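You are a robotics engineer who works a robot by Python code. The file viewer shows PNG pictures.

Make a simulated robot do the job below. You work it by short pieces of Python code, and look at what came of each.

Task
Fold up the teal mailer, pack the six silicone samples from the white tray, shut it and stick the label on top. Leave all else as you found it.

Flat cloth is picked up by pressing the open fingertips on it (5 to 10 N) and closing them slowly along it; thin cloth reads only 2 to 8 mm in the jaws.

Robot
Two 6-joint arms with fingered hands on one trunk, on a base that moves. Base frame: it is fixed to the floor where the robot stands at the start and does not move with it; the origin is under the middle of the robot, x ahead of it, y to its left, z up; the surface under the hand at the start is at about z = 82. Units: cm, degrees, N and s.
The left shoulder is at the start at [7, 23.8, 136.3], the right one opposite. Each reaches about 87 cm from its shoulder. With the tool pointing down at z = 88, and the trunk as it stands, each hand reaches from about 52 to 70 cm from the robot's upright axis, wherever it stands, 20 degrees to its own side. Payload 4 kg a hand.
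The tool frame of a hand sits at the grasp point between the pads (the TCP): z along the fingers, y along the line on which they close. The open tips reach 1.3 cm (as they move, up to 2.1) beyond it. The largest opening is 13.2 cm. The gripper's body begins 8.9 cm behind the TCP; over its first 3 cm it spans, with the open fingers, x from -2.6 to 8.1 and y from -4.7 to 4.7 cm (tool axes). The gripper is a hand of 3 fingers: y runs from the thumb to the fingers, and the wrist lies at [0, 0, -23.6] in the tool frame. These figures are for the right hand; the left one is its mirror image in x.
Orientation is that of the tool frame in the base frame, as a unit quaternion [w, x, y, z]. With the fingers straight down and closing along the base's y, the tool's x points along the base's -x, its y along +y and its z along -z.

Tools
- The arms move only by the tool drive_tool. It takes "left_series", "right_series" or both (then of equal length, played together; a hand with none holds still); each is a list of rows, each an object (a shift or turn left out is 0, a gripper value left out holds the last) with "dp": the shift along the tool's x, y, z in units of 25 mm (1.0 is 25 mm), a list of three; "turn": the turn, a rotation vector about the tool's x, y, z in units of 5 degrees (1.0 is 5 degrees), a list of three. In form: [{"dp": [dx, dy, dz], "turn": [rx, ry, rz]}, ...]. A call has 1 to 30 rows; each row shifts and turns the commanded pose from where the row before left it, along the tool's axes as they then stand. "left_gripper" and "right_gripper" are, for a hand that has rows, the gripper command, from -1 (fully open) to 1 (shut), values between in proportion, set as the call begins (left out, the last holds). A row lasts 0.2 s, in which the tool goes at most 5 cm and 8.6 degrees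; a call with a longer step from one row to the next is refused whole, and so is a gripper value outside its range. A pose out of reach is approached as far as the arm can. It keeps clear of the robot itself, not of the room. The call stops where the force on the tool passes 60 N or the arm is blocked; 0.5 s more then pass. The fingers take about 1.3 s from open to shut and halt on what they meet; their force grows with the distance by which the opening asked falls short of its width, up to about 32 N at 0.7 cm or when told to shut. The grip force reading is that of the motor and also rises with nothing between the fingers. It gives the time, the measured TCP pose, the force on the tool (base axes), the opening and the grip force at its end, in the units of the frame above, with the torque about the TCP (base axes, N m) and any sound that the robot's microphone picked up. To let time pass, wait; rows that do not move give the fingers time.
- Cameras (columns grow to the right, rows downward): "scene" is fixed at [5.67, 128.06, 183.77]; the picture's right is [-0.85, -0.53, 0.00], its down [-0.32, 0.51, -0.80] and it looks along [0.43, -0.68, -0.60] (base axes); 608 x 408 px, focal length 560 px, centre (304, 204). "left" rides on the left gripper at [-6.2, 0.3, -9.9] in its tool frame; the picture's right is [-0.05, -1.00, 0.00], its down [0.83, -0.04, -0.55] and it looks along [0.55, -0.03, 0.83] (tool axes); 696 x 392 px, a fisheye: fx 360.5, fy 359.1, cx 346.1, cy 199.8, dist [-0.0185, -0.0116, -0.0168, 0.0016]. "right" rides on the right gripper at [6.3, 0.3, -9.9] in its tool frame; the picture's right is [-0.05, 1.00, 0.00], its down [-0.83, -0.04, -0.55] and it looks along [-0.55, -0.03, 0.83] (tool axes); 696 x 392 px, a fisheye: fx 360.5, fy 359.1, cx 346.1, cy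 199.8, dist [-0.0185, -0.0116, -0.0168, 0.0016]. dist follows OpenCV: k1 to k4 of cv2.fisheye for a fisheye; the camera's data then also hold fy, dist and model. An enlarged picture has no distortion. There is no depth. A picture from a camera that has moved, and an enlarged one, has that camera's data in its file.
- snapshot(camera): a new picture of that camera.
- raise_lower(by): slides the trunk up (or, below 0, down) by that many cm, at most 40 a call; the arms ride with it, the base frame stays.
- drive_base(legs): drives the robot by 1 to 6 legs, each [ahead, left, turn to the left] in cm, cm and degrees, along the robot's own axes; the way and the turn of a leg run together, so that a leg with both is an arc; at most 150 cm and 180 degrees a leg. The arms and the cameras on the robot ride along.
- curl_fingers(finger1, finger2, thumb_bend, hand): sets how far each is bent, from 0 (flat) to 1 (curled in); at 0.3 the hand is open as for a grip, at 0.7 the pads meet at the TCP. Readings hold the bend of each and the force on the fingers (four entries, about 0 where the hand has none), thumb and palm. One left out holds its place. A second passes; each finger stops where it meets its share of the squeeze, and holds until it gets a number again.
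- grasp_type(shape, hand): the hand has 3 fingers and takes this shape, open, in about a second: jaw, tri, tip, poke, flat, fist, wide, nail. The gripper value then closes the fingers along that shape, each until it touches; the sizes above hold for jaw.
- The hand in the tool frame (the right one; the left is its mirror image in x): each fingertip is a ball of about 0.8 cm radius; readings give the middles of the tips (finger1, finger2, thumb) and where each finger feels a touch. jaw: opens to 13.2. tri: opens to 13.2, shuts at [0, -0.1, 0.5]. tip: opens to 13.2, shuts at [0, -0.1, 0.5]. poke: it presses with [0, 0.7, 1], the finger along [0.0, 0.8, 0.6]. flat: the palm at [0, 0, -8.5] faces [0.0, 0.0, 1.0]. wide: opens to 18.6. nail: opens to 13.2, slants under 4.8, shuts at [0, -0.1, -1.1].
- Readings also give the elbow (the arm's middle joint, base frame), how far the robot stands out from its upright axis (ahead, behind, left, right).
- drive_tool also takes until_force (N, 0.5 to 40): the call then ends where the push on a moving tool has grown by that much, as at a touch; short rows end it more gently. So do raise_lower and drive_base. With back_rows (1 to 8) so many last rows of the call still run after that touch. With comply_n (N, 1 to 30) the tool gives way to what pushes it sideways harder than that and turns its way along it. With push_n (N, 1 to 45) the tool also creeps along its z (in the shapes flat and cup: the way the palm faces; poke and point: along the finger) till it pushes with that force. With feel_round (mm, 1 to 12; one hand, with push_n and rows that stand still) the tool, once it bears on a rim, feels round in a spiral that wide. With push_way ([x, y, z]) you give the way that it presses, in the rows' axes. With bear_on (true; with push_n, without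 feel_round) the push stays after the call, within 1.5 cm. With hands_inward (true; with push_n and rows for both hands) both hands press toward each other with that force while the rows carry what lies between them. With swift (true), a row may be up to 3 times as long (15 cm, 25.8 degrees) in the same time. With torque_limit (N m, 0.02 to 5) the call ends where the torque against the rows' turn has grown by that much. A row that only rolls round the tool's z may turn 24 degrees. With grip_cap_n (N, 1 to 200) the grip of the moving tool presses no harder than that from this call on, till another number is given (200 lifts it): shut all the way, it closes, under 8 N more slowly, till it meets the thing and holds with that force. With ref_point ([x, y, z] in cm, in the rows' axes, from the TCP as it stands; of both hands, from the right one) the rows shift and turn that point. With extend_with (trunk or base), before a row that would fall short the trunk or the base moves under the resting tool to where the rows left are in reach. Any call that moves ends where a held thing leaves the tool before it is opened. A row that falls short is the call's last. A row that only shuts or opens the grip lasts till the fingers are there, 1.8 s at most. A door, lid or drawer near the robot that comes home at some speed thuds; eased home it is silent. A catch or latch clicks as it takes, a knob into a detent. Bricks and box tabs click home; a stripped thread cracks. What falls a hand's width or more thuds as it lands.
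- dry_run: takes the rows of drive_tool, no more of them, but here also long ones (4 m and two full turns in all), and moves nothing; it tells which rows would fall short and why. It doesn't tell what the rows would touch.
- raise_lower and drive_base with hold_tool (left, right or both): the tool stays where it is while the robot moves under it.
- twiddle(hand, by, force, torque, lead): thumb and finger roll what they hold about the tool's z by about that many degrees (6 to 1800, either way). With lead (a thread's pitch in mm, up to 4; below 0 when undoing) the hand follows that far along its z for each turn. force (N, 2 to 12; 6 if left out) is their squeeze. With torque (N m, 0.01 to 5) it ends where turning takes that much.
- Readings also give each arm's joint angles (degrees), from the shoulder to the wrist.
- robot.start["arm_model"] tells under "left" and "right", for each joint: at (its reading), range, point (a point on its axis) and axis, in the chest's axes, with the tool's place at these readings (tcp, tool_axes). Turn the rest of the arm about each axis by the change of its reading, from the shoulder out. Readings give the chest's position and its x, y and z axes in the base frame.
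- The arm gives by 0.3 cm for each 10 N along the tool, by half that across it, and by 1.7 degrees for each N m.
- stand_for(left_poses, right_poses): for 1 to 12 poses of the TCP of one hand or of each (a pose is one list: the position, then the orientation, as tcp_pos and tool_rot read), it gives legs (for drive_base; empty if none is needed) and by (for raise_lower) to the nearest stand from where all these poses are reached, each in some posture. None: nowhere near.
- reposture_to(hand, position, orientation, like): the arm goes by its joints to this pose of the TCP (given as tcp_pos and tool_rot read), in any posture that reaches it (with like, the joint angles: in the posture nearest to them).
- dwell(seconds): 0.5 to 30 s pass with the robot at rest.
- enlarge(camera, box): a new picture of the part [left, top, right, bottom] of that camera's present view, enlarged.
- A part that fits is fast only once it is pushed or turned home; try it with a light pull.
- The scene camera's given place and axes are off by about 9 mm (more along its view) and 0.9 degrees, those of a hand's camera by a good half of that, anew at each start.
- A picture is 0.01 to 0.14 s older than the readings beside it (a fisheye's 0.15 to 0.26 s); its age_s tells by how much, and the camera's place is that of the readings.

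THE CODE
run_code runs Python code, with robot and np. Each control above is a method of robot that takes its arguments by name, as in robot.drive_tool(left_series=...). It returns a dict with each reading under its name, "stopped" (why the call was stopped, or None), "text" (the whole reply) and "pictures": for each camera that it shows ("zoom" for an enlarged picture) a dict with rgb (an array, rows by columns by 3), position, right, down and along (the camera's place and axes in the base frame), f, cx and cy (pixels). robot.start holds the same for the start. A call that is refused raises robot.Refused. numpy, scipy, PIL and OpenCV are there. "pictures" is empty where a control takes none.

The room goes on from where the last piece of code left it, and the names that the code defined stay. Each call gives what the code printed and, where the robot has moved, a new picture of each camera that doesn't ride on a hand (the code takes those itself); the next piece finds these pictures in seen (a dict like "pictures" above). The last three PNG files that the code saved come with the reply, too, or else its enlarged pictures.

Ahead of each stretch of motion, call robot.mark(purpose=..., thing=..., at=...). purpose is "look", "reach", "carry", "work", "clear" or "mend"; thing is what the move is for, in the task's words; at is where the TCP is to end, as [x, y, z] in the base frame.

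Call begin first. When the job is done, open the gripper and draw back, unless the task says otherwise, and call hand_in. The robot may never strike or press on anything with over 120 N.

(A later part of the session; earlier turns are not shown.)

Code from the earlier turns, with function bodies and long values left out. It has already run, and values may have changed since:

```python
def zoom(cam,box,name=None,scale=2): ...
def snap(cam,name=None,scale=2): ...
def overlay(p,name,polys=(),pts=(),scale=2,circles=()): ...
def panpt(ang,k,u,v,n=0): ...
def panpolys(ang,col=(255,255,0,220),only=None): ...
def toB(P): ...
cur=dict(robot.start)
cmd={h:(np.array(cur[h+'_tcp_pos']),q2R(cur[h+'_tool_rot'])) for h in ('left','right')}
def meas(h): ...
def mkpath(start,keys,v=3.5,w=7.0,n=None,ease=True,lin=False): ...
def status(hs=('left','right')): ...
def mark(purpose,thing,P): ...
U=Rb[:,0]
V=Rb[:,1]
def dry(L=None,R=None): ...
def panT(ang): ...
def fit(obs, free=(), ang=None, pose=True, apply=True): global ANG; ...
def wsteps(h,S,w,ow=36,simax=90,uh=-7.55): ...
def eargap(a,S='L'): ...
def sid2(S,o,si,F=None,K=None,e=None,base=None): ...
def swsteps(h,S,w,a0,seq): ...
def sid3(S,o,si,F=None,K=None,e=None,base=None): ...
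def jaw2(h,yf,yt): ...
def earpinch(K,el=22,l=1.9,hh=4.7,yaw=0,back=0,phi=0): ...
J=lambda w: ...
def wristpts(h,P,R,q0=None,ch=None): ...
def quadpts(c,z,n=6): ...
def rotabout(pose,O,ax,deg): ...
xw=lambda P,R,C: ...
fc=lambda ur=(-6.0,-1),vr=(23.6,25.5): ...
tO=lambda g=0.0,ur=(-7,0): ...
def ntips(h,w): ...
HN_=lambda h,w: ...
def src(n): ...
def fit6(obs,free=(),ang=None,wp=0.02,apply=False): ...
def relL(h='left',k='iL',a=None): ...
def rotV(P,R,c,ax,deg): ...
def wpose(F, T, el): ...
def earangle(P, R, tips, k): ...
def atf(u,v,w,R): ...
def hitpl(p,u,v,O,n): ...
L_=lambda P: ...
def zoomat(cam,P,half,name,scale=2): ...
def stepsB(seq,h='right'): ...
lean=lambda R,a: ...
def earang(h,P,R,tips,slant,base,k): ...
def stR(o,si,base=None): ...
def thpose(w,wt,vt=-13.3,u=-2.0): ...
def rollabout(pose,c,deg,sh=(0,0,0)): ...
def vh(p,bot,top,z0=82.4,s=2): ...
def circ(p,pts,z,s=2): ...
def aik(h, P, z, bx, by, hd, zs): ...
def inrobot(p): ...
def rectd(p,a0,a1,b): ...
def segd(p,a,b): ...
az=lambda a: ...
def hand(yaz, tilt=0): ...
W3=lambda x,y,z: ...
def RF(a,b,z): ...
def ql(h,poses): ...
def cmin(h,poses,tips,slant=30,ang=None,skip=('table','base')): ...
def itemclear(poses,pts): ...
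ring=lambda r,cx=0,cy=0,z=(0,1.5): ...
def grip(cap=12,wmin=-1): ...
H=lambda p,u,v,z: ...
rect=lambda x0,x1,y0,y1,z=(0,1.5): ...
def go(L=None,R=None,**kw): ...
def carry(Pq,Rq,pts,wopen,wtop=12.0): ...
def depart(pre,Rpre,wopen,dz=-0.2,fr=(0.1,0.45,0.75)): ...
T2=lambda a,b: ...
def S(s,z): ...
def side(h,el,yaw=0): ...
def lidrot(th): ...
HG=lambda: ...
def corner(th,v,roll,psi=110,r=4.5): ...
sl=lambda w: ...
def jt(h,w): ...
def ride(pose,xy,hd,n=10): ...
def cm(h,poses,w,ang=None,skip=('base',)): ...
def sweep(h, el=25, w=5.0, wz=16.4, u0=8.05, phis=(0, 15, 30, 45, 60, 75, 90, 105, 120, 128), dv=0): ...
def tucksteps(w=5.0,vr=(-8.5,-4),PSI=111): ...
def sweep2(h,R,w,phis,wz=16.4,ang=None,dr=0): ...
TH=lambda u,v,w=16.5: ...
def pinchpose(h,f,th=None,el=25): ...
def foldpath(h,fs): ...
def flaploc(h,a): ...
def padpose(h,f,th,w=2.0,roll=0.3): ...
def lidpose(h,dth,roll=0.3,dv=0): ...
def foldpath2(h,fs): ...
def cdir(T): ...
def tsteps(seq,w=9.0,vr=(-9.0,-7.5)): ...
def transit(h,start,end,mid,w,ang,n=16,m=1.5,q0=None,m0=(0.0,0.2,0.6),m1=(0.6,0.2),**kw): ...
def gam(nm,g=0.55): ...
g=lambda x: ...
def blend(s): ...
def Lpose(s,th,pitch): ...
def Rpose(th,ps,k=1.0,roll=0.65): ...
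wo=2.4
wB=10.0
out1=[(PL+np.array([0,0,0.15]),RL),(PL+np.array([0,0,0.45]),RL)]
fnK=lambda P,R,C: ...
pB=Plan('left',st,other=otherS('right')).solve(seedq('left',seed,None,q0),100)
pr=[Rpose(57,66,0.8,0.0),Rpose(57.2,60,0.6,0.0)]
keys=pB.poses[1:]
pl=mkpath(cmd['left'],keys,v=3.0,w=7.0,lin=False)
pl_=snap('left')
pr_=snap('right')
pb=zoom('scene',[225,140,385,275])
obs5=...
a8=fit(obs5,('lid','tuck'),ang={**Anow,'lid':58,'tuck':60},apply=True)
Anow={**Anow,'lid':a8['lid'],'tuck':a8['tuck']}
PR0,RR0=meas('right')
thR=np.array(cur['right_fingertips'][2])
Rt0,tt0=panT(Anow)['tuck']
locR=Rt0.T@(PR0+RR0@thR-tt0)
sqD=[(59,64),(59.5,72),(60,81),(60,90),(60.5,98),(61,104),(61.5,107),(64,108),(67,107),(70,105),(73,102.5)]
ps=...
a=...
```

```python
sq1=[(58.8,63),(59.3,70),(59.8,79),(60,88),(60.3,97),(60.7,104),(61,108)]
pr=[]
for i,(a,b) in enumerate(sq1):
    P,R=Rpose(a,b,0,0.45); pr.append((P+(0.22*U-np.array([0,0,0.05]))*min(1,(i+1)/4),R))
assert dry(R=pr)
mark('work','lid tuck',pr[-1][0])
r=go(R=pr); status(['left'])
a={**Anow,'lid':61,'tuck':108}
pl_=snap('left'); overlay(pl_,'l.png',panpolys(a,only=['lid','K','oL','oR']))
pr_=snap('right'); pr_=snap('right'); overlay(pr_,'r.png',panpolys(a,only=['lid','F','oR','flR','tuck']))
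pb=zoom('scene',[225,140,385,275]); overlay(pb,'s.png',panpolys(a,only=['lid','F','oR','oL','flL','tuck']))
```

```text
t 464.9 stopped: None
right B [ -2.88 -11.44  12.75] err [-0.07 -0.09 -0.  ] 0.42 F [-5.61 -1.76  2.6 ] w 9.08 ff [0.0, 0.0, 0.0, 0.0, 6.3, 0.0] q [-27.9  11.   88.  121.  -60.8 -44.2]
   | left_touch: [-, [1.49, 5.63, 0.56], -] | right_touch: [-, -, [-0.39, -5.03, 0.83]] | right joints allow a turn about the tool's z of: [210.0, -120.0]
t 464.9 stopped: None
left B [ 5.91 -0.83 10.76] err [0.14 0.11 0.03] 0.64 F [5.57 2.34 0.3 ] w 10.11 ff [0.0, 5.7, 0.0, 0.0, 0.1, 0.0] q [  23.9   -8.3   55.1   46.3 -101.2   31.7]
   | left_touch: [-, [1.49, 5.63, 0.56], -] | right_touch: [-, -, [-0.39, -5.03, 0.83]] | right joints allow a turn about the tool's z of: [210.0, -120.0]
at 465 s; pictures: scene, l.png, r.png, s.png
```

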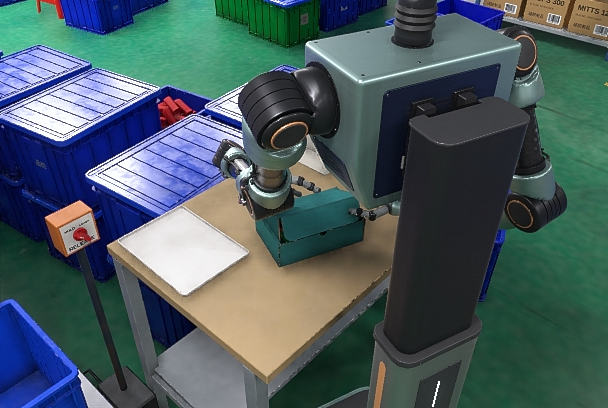

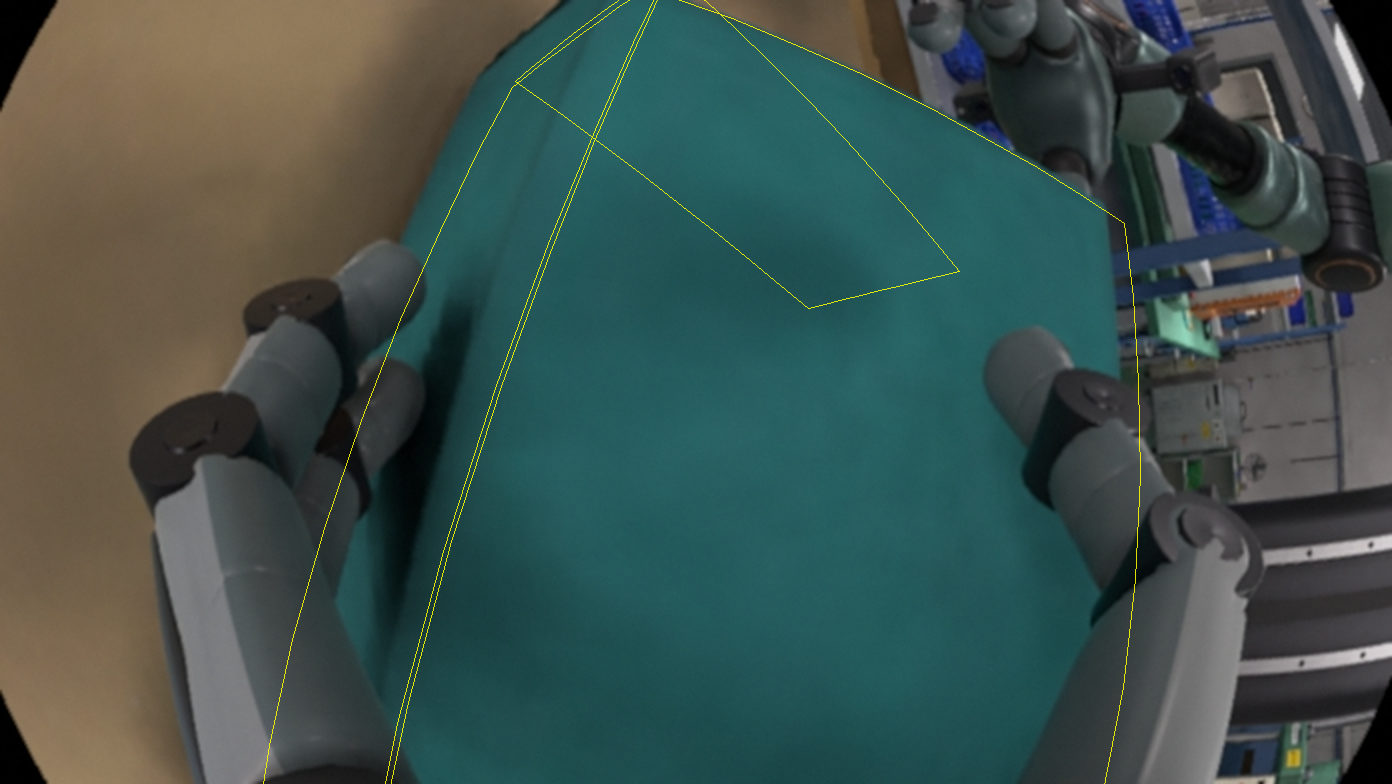

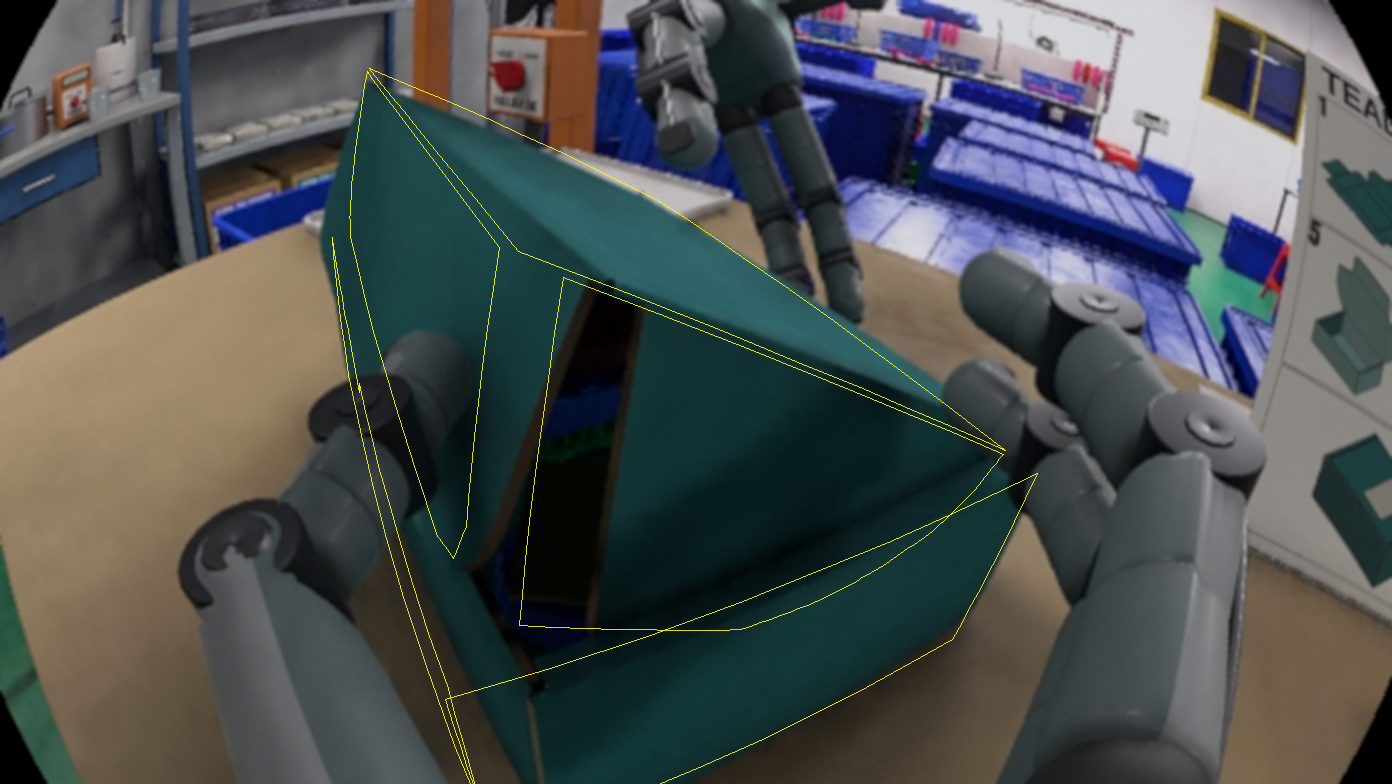

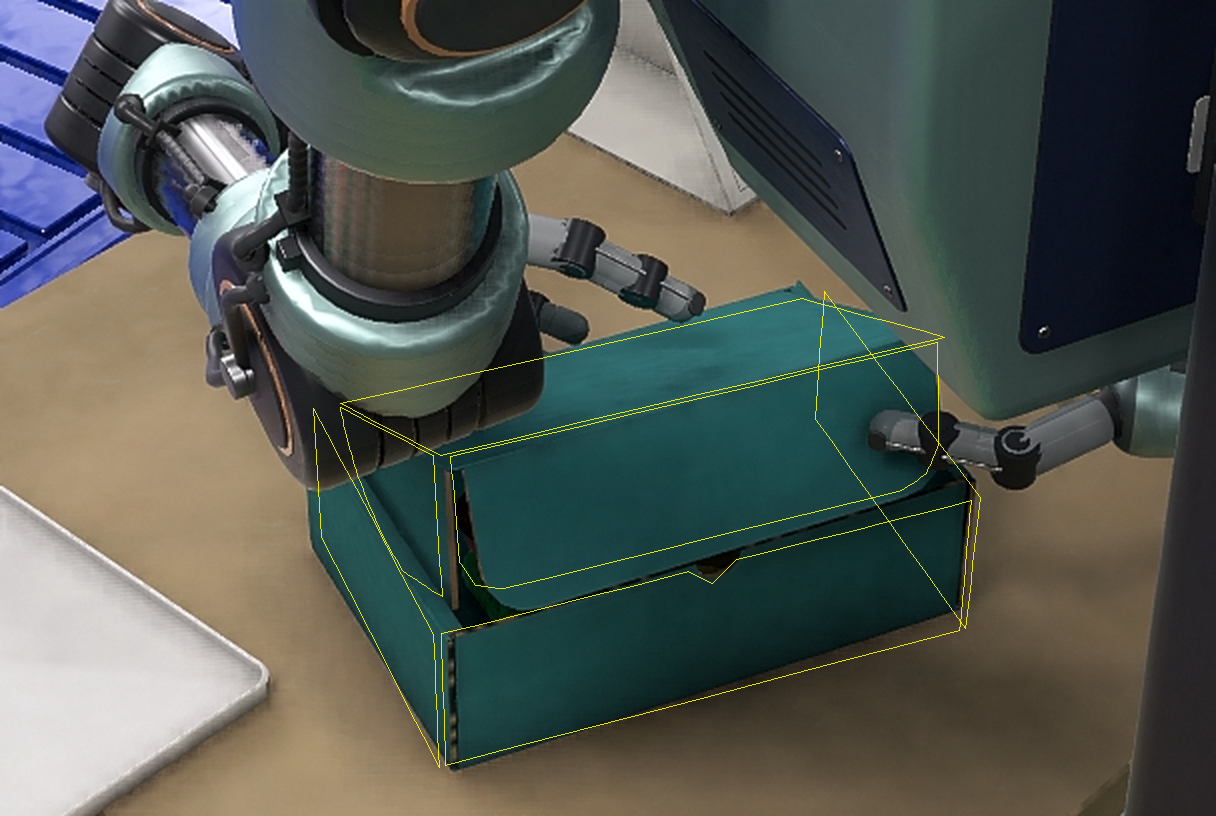

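```python
obs6=[(pl_,482,74,2,'base',8.2,-12.45,-0.1),(pl_,1105,211,2,'lid',31.5,-11.4,-0.1),
(pr_,604,281,2,'lid',31.4,-11.45,0),(pr_,533,692,2,'oR',-8.2,-20.05,-0.1),(pr_,367,80,2,'lid',31.5,11.2,-0.1),(pr_,592,628,2,'flR',28.5,-17.85,0),(pr_,474,570,2,'tuck',36.5,-11,0),(pr_,640,308,2,'flR',30.75,-11.5,0),
(pb,963,610,2,'base',-8.2,-12.45,-0.1),(pb,975,480,2,'oR',-8.2,-20.05,-0.1),(pb,454,770,2,'base',-8.2,12.45,-0.1),(pb,713,574,2,'F',-14.5,0,0),(pb,455,608,2,'flL',28.5,17.85,0),(pb,520,609,2,'tuck',38.3,9.2,0),(pb,453,635,2,'F',-15.5,12.25,0),(pb,312,546,2,'base',8.2,12.45,-0.1),(pb,449,470,2,'lid',31.0,11.4,0)]
a8=fit(obs6,('lid','tuck'),ang={**Anow,'lid':62,'tuck':95},apply=True)
Anow={**Anow,'lid':a8['lid'],'tuck':a8['tuck']}
PR0,RR0=meas('right'); thR=np.array(cur['right_fingertips'][2]); Rt0,tt0=panT(Anow)['tuck']; locR=Rt0.T@(PR0+RR0@thR-tt0); T00=Anow['lid']+Anow['tuck']
print(locR-[31.5,0,0],'tip',toB(panpt(Anow,'tuck',38.3,0)).round(2)); offRR=cmd['right'][1]@RR0.T
P,R=meas('left'); print(toB(P+R@np.array(cur['left_fingertips'][1])))
overlay(pr_,'r.png',panpolys(Anow,only=['lid','F','oR','flR','tuck'])); overlay(pb,'s.png',panpolys(Anow,only=['lid','F','oR','oL','flL','tuck']))
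z1=zoom('right',[150,180,350,380],'a.png',1.4); gam('a.png')
```

```text
dpose [0.57 0.08 3.36] {'lid': 63.2, 'tuck': 96.1} res [0.22 0.31 0.13 0.23 0.15 0.18 0.33 0.16 0.23 0.15 0.09 0.12 0.19 0.22 0.07 0.12 0.14]
[ 3.3  -8.02 -1.05] tip [-8.69  0.    8.28]
[8.88 0.17 5.82]
at 465 s; pictures: r.png, s.png, a.png
```

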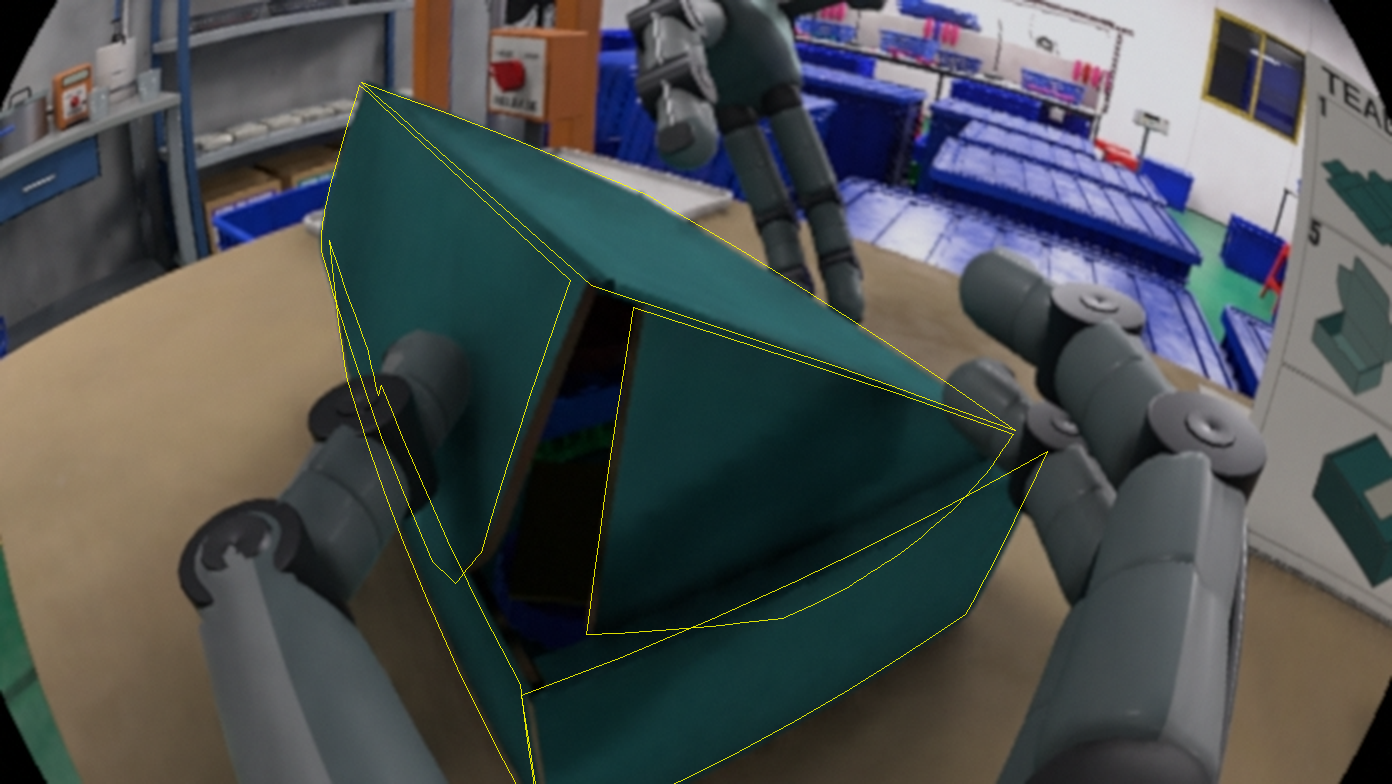

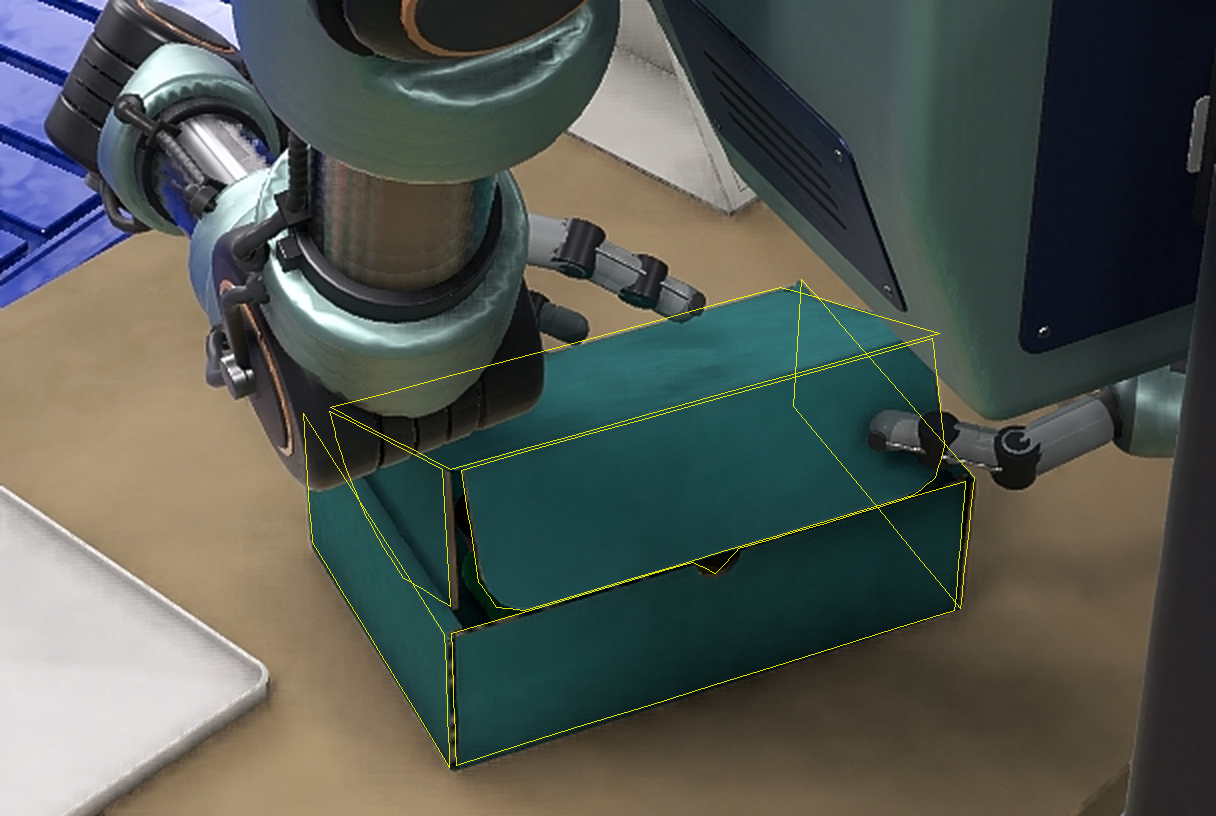

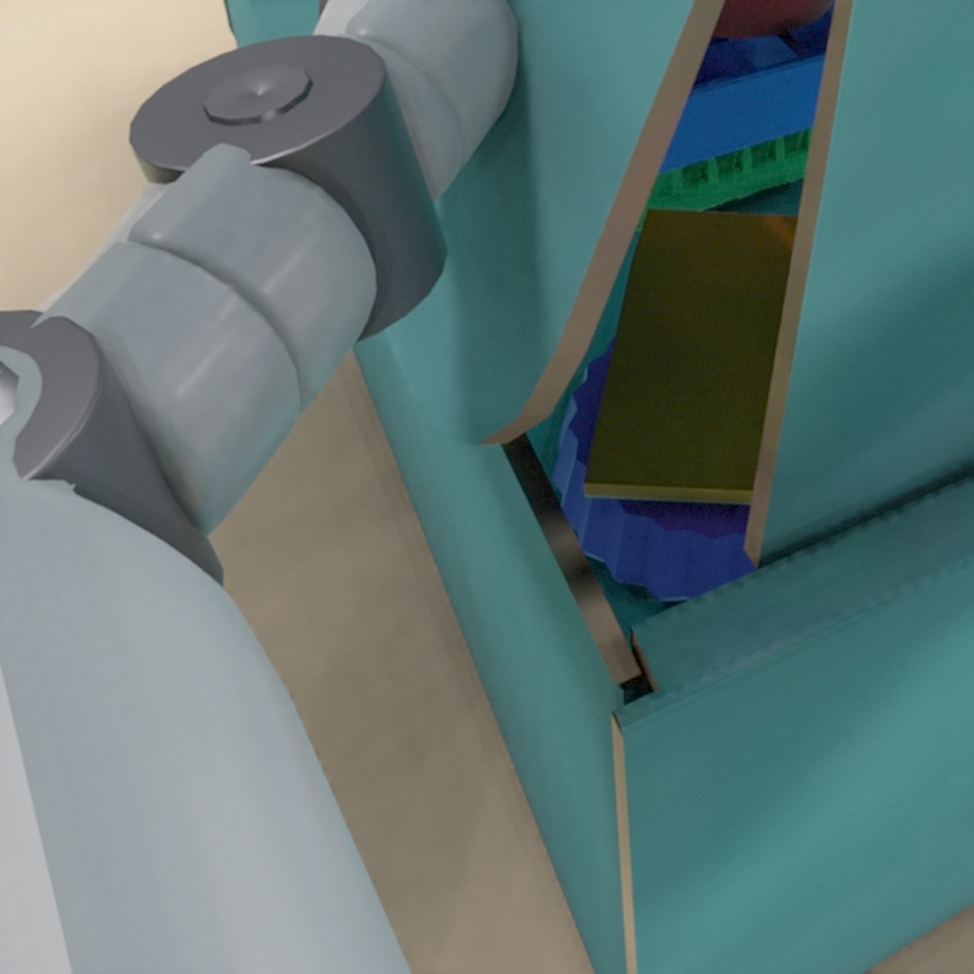

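```python
offR=cmd['right'][0]-PR0
sq2=[(62.8,98),(62.2,102),(62,106),(62,108.5)]
pr=[]
for i,(a,b) in enumerate(sq2):
    P,R=Rpose(a,b,1.0,0.45); s=(i+1)/4; pr.append((P+(0.2*U+0.5*V)*s,R))
print([toB(p[0]+p[1]@thR).round(2) for p in [cmd['right']]+pr])
assert dry(R=pr)
mark('work','lid tuck',pr[-1][0])
r=go(R=pr); status(['left'])
a={**Anow,'lid':62.5,'tuck':108}
pl_=snap('left'); 
pr_=snap('right'); pr_=snap('right'); overlay(pr_,'r.png',panpolys(a,only=['lid','F','oR','flR','tuck']))
pb=zoom('scene',[225,140,385,275]); overlay(pb,'s.png',panpolys(a,only=['lid','F','oR','oL','flL','tuck']))
z1=zoom('right',[150,180,350,380],'a.png',1.4); gam('a.png')
```

```text
[array([-8.42, -7.94, 11.89]), array([-8.24, -7.82, 11.94]), array([-7.94, -7.7 , 12.  ]), array([-7.67, -7.57, 11.95]), array([-7.48, -7.45, 11.9 ])]
t 466.6 stopped: None
right B [ -3.19 -10.75  13.02] err [ 0.01 -0.03 -0.13] 0.82 F [-5.04 -3.26  1.7 ] w 9.06 ff [0.1, 0.1, 0.1, 0.0, 5.7, 0.1] q [-25.7  10.1  85.4 122.2 -63.2 -49.4]
   | left_touch: [-, [1.48, 5.4, 0.66], -] | right_touch: [-, -, [-0.14, -4.87, 0.77]] | right joints allow a turn about the tool's z of: [220.0, -120.0]
t 466.6 stopped: None
left B [ 5.28 -1.27 10.7 ] err [ 0.16  0.05 -0.03] 0.8 F [ 6.26  3.19 -1.7 ] w 10.07 ff [0.0, 6.3, 0.1, 0.0, 0.0, 0.0] q [  23.8   -8.2   55.3   46.2 -101.2   31.7]
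   | left_touch: [-, [1.48, 5.4, 0.66], -] | right_touch: [-, -, [-0.14, -4.87, 0.77]] | right joints allow a turn about the tool's z of: [220.0, -120.0]
at 467 s; pictures: scene, r.png, s.png, a.png
```

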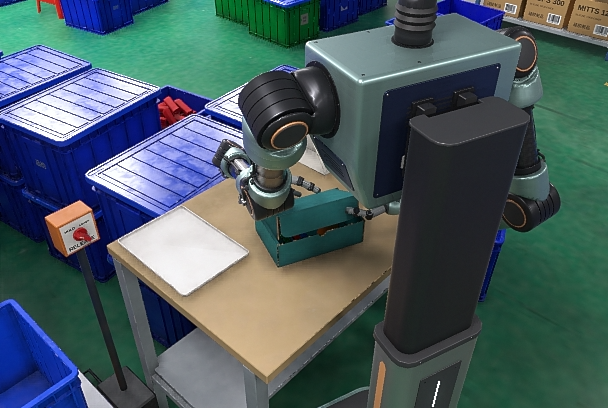

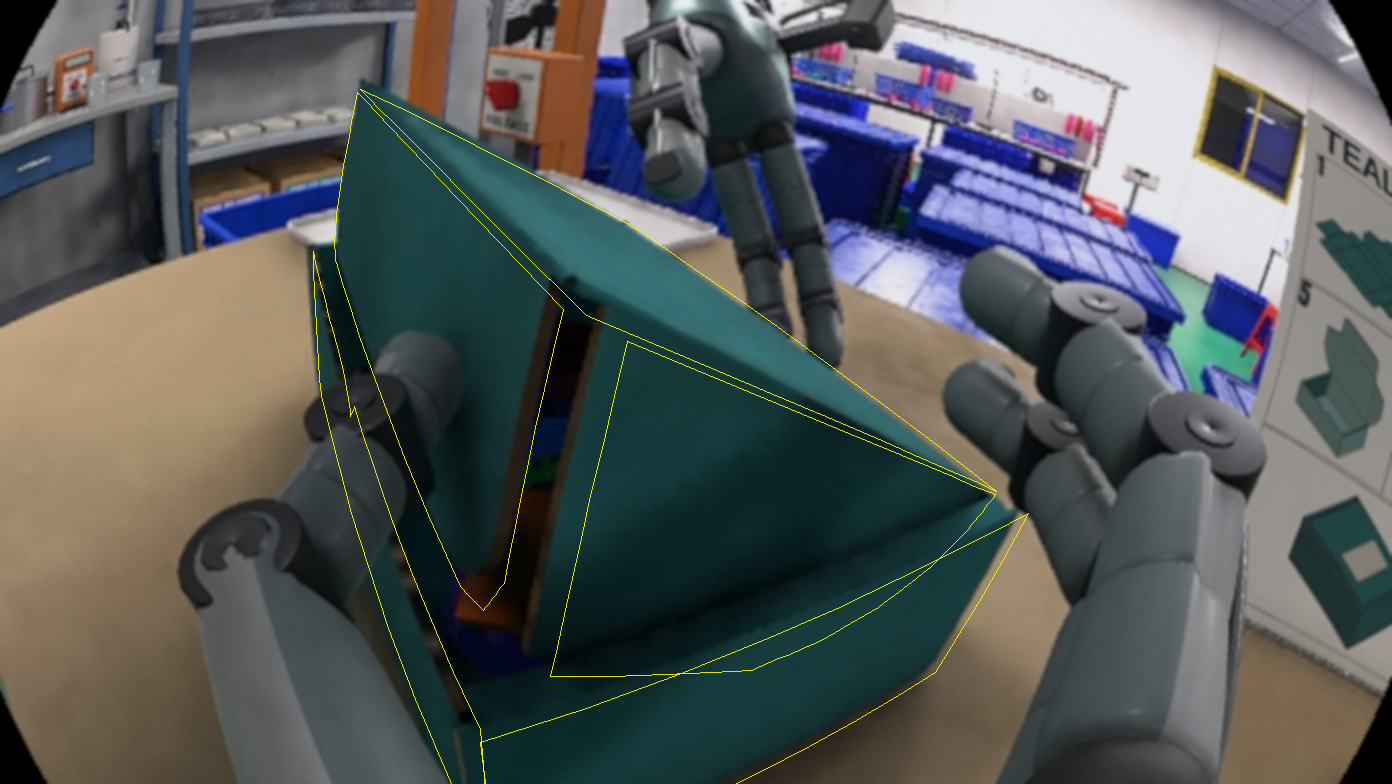

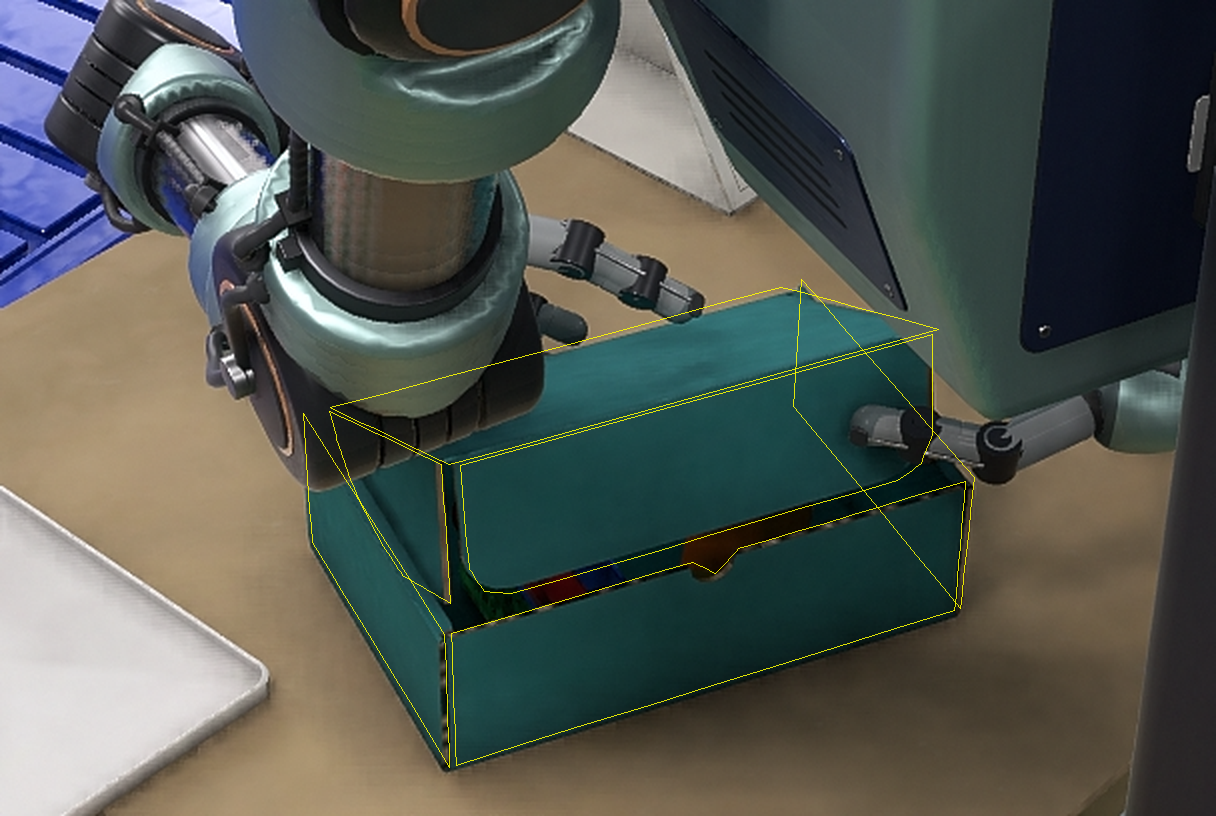

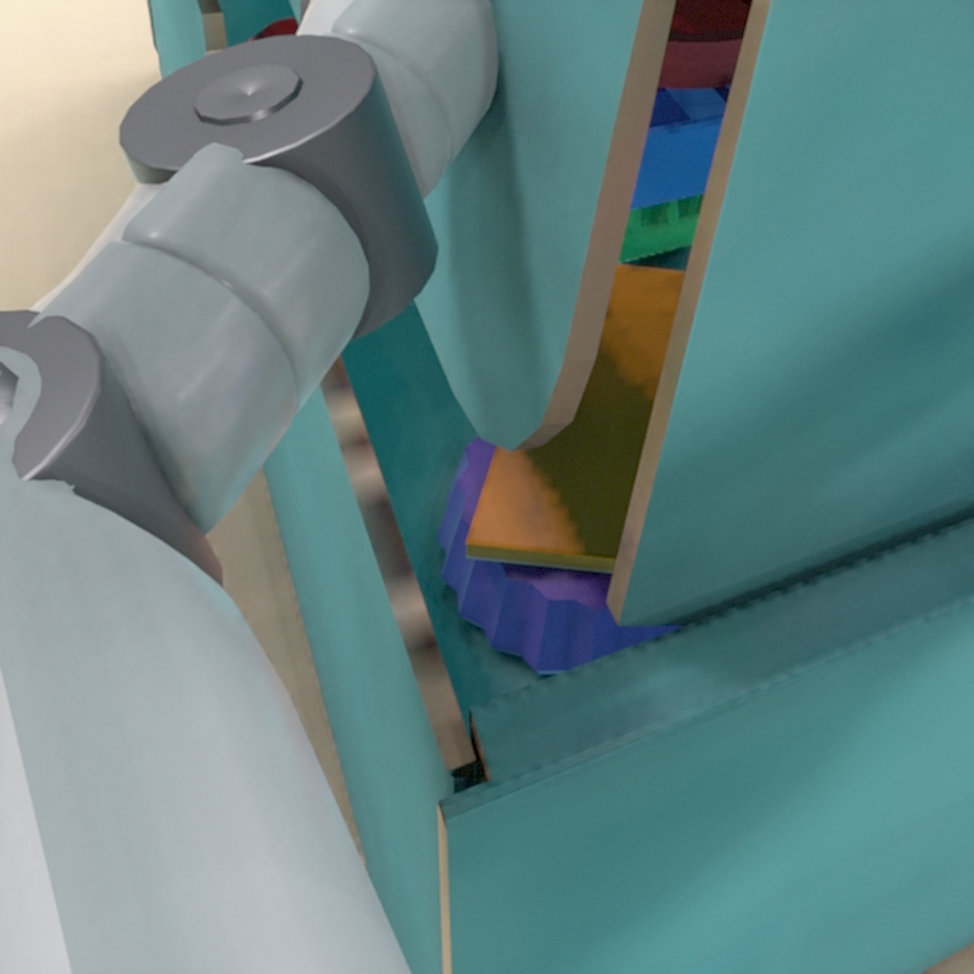

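```python
obs7=[(pr_,567,279,2,'lid',31.4,-11.45,0),(pr_,462,724,2,'oR',-8.2,-20.05,-0.1),(pr_,361,80,2,'lid',31.5,11.2,-0.1),(pr_,527,652,2,'flR',28.5,-17.85,0),(pr_,492,572,2,'tuck',36.5,-11,0),(pr_,600,308,2,'flR',30.75,-11.5,0),(pr_,312,246,2,'F',-15.5,12.25,0),
(pb,960,614,2,'base',-8.2,-12.45,-0.1),(pb,972,484,2,'oR',-8.2,-20.05,-0.1),(pb,445,771,2,'base',-8.2,12.45,-0.1),(pb,708,579,2,'F',-14.5,0,0),(pb,446,603,2,'flL',28.5,17.85,0),(pb,505,592,2,'tuck',38.3,9.2,0),(pb,444,636,2,'F',-15.5,12.25,0),(pb,311,545,2,'base',8.2,12.45,-0.1),(pb,439,465,2,'lid',31.0,11.4,0)]
a8=fit(obs7,('lid','tuck'),ang={**Anow,'lid':62,'tuck':110},apply=True)
Anow={**Anow,'lid':a8['lid'],'tuck':a8['tuck']}
PR0,RR0=meas('right'); thR=np.array(cur['right_fingertips'][2]); Rt0,tt0=panT(Anow)['tuck']; locR=Rt0.T@(PR0+RR0@thR-tt0); T00=Anow['lid']+Anow['tuck']
offRR=cmd['right'][1]@RR0.T; offR=cmd['right'][0]-PR0
tip=toB(panpt(Anow,'tuck',38.3,0)); print(locR-[31.5,0,0],'tip',tip.round(2))
p0=Anow['tuck']; t0=Anow['lid']
sq3=[(t0+1,p0),(t0+3,p0-0.5),(67.5,min(p0,110)-1.5),(70,106.3),(72,104.3),(73,103.3)]
pr=[Rpose(a,b,1.0,0.45) for a,b in sq3]; pr=[(P-np.array([0,0,0.1])*min(1,(i+1)/2),R) for i,(P,R) in enumerate(pr)]
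for (a,b),p in zip(sq3,pr): print(round(a),round(b),'tip',toB(panpt({**Anow,'lid':a,'tuck':b},'tuck',38.3,0)).round(2)[[0,2]],'thumb',toB(p[0]+p[1]@thR).round(2))
c=cm('right',pr,9.0,ang=[{**Anow,'lid':a,'tuck':b} for a,b in sq3])
if tip[0]>-7.5 and c['F'][2]>0.2 and dry(R=pr):
    mark('work','mailer lid',pr[-1][0])
    r=go(R=pr,until_force=14); status(['left'])
    a={**Anow,'lid':73,'tuck':103}
    pr_=snap('right'); pr_=snap('right'); overlay(pr_,'r.png',panpolys(a,only=['lid','F','oR','flR','tuck']))
    pb=zoom('scene',[225,140,385,275]); overlay(pb,'s.png',panpolys(a,only=['lid','F','oR','oL','flL','tuck']))
```

```text
dpose [-0.19  0.3  -0.48] {'lid': 61.5, 'tuck': 109.0} res [0.2  0.2  0.06 0.15 0.2  0.22 0.16 0.32 0.05 0.11 0.09 0.11 0.05 0.06 0.12 0.21]
[ 3.36 -7.81 -0.47] tip [-7.2  -0.    8.36]
63 109 tip [-7.21  8.09] thumb [-7.18 -7.75 11.59]
65 108 tip [-7.27  7.57] thumb [-7.34 -7.75 11.03]
68 107 tip [-7.36  6.78] thumb [-7.54 -7.75 10.25]
70 106 tip [-7.44  6.12] thumb [-7.71 -7.75  9.6 ]
72 104 tip [-7.61  5.6 ] thumb [-7.88 -7.75  9.07]
73 103 tip [-7.69  5.33] thumb [-7.96 -7.75  8.81]
right clear {'lid': (5, 'f2tip', 1.3), 'tuck': (1, 'thtip', -0.47), 'flR': (5, 'f2tip', 1.24), 'F': (5, 'thd', 0.22), 'oR': (4, 'thm', 1.88), 'sR': (3, 'thm', 1.88), 'iR': (4, 'thm', 1.84)}
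t 468.5 stopped: None
right B [ -3.66 -10.9   10.19] err [ 0.15  0.14 -0.06] 0.48 F [-2.69 -1.35  2.5 ] w 8.99 ff [0.0, 0.0, 0.1, 0.0, 3.0, 0.1] q [-22.7   8.4  75.7 124.8 -67.8 -58.7]
   | left_touch: [-, [1.51, 5.01, 0.77], -] | right_touch: [-, -, [-0.25, -4.71, 0.8]] | right joints allow a turn about the tool's z of: [230.0, -110.0]
t 468.5 stopped: None
left B [ 5.37 -1.52 10.64] err [ 0.04  0.06 -0.09] 0.28 F [ 3.39  1.56 -0.8 ] w 9.85 ff [0.0, 3.5, 0.1, 0.0, 0.0, 0.1] q [  23.8   -8.2   55.    46.4 -101.3   31.8]
   | left_touch: [-, [1.51, 5.01, 0.77], -] | right_touch: [-, -, [-0.25, -4.71, 0.8]] | right joints allow a turn about the tool's z of: [230.0, -110.0]
at 469 s; pictures: scene, r.png, s.png
```

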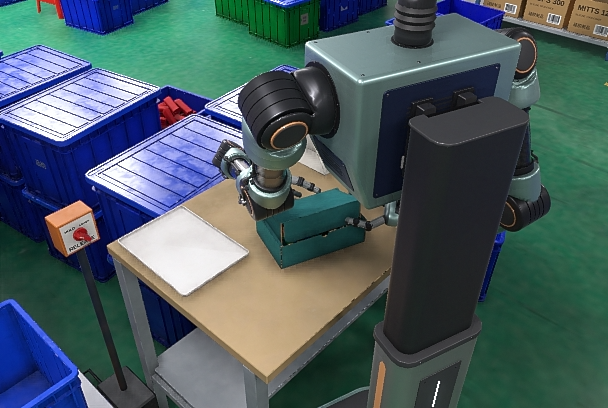

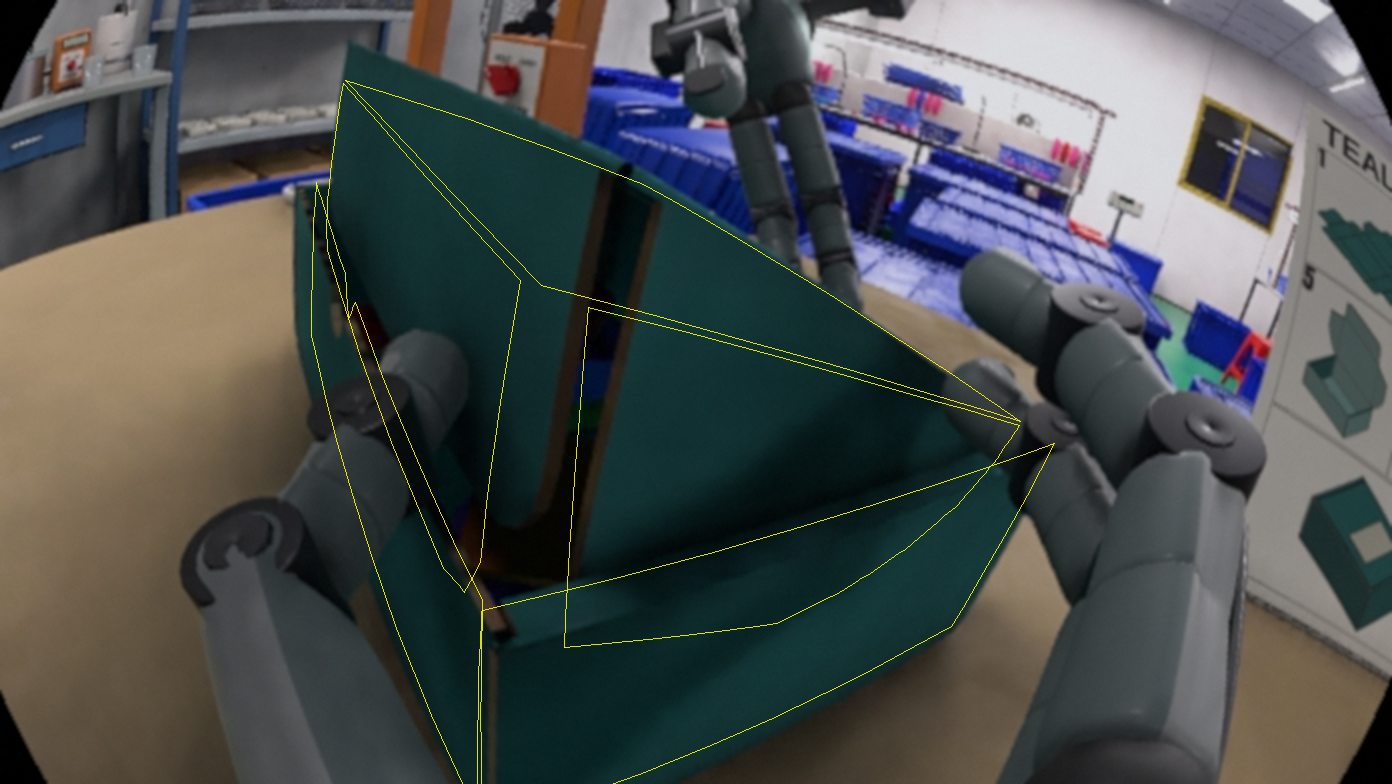

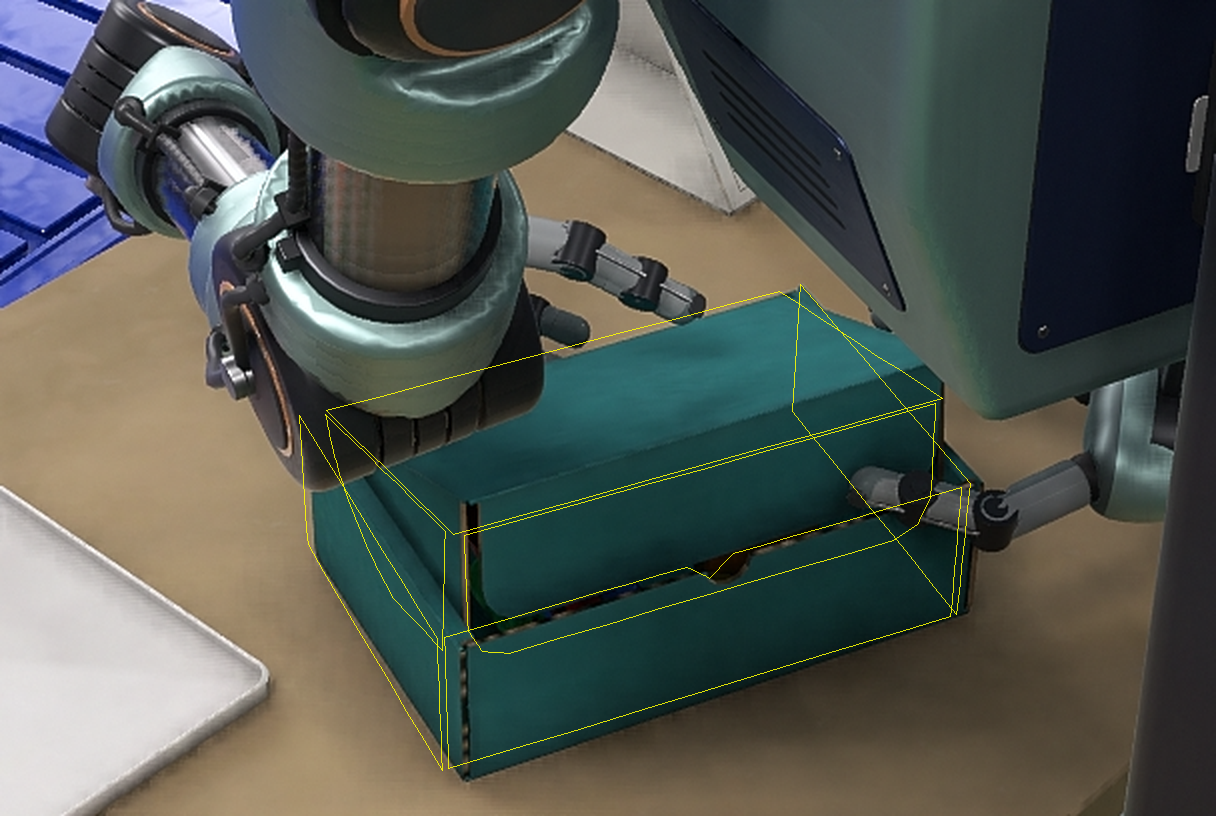

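```python
pl_=snap('left','l.png')
obs8=[(pr_,622,166,2,'lid',31.4,-11.45,0),(pr_,499,646,2,'oR',-8.2,-20.05,-0.1),(pr_,349,42,2,'lid',31.5,11.2,-0.1),(pr_,545,500,2,'tuck',36.5,-11,0),(pr_,656,203,2,'flR',30.75,-11.5,0),(pr_,298,187,2,'F',-15.5,12.25,0),
(pb,968,612,2,'base',-8.2,-12.45,-0.1),(pb,981,482,2,'oR',-8.2,-20.05,-0.1),(pb,466,780,2,'base',-8.2,12.45,-0.1),(pb,726,580,2,'F',-14.5,0,0),(pb,466,645,2,'F',-15.5,12.25,0),(pb,316,560,2,'base',8.2,12.45,-0.1),(pb,462,503,2,'lid',31.0,11.4,0),(pb,520,616,2,'tuck',38.3,9.2,0)]
a8=fit(obs8,('lid','tuck'),ang={**Anow,'lid':66,'tuck':108},apply=True)
Anow={**Anow,'lid':a8['lid'],'tuck':a8['tuck']}
PR0,RR0=meas('right'); thR=np.array(cur['right_fingertips'][2]); Rt0,tt0=panT(Anow)['tuck']; locR=Rt0.T@(PR0+RR0@thR-tt0)
print(locR-[31.5,0,0],'tip',toB(panpt(Anow,'tuck',38.3,0)).round(2),'R thumb',toB(PR0+RR0@thR).round(2))
PL,RL=meas('left'); tL=np.array(cur['left_fingertips']); print([toB(PL+RL@t).round(2) for t in tL])
overlay(pr_,'r.png',panpolys(Anow,only=['lid','F','oR','flR','tuck']))
z1=zoom('right',[170,150,330,330],'a.png',1.4); gam('a.png')
z2=zoom('scene',[275,205,360,262],'b.png',2); gam('b.png')
```

```text
dpose [-0.44 -0.29  1.96] {'lid': 66.6, 'tuck': 112.7} res [0.14 0.03 0.09 0.05 0.13 0.03 0.19 0.16 0.12 0.04 0.06 0.09 0.11 0.08]
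[ 4.95 -7.26 -0.8 ] tip [-6.76 -0.    6.99] R thumb [-7.56 -7.26  8.84]
[array([10.51, -1.81,  7.09]), array([ 8.84, -0.45,  6.02]), array([ 1.35, -2.54, 14.43])]
at 469 s; pictures: r.png, a.png, b.png
```

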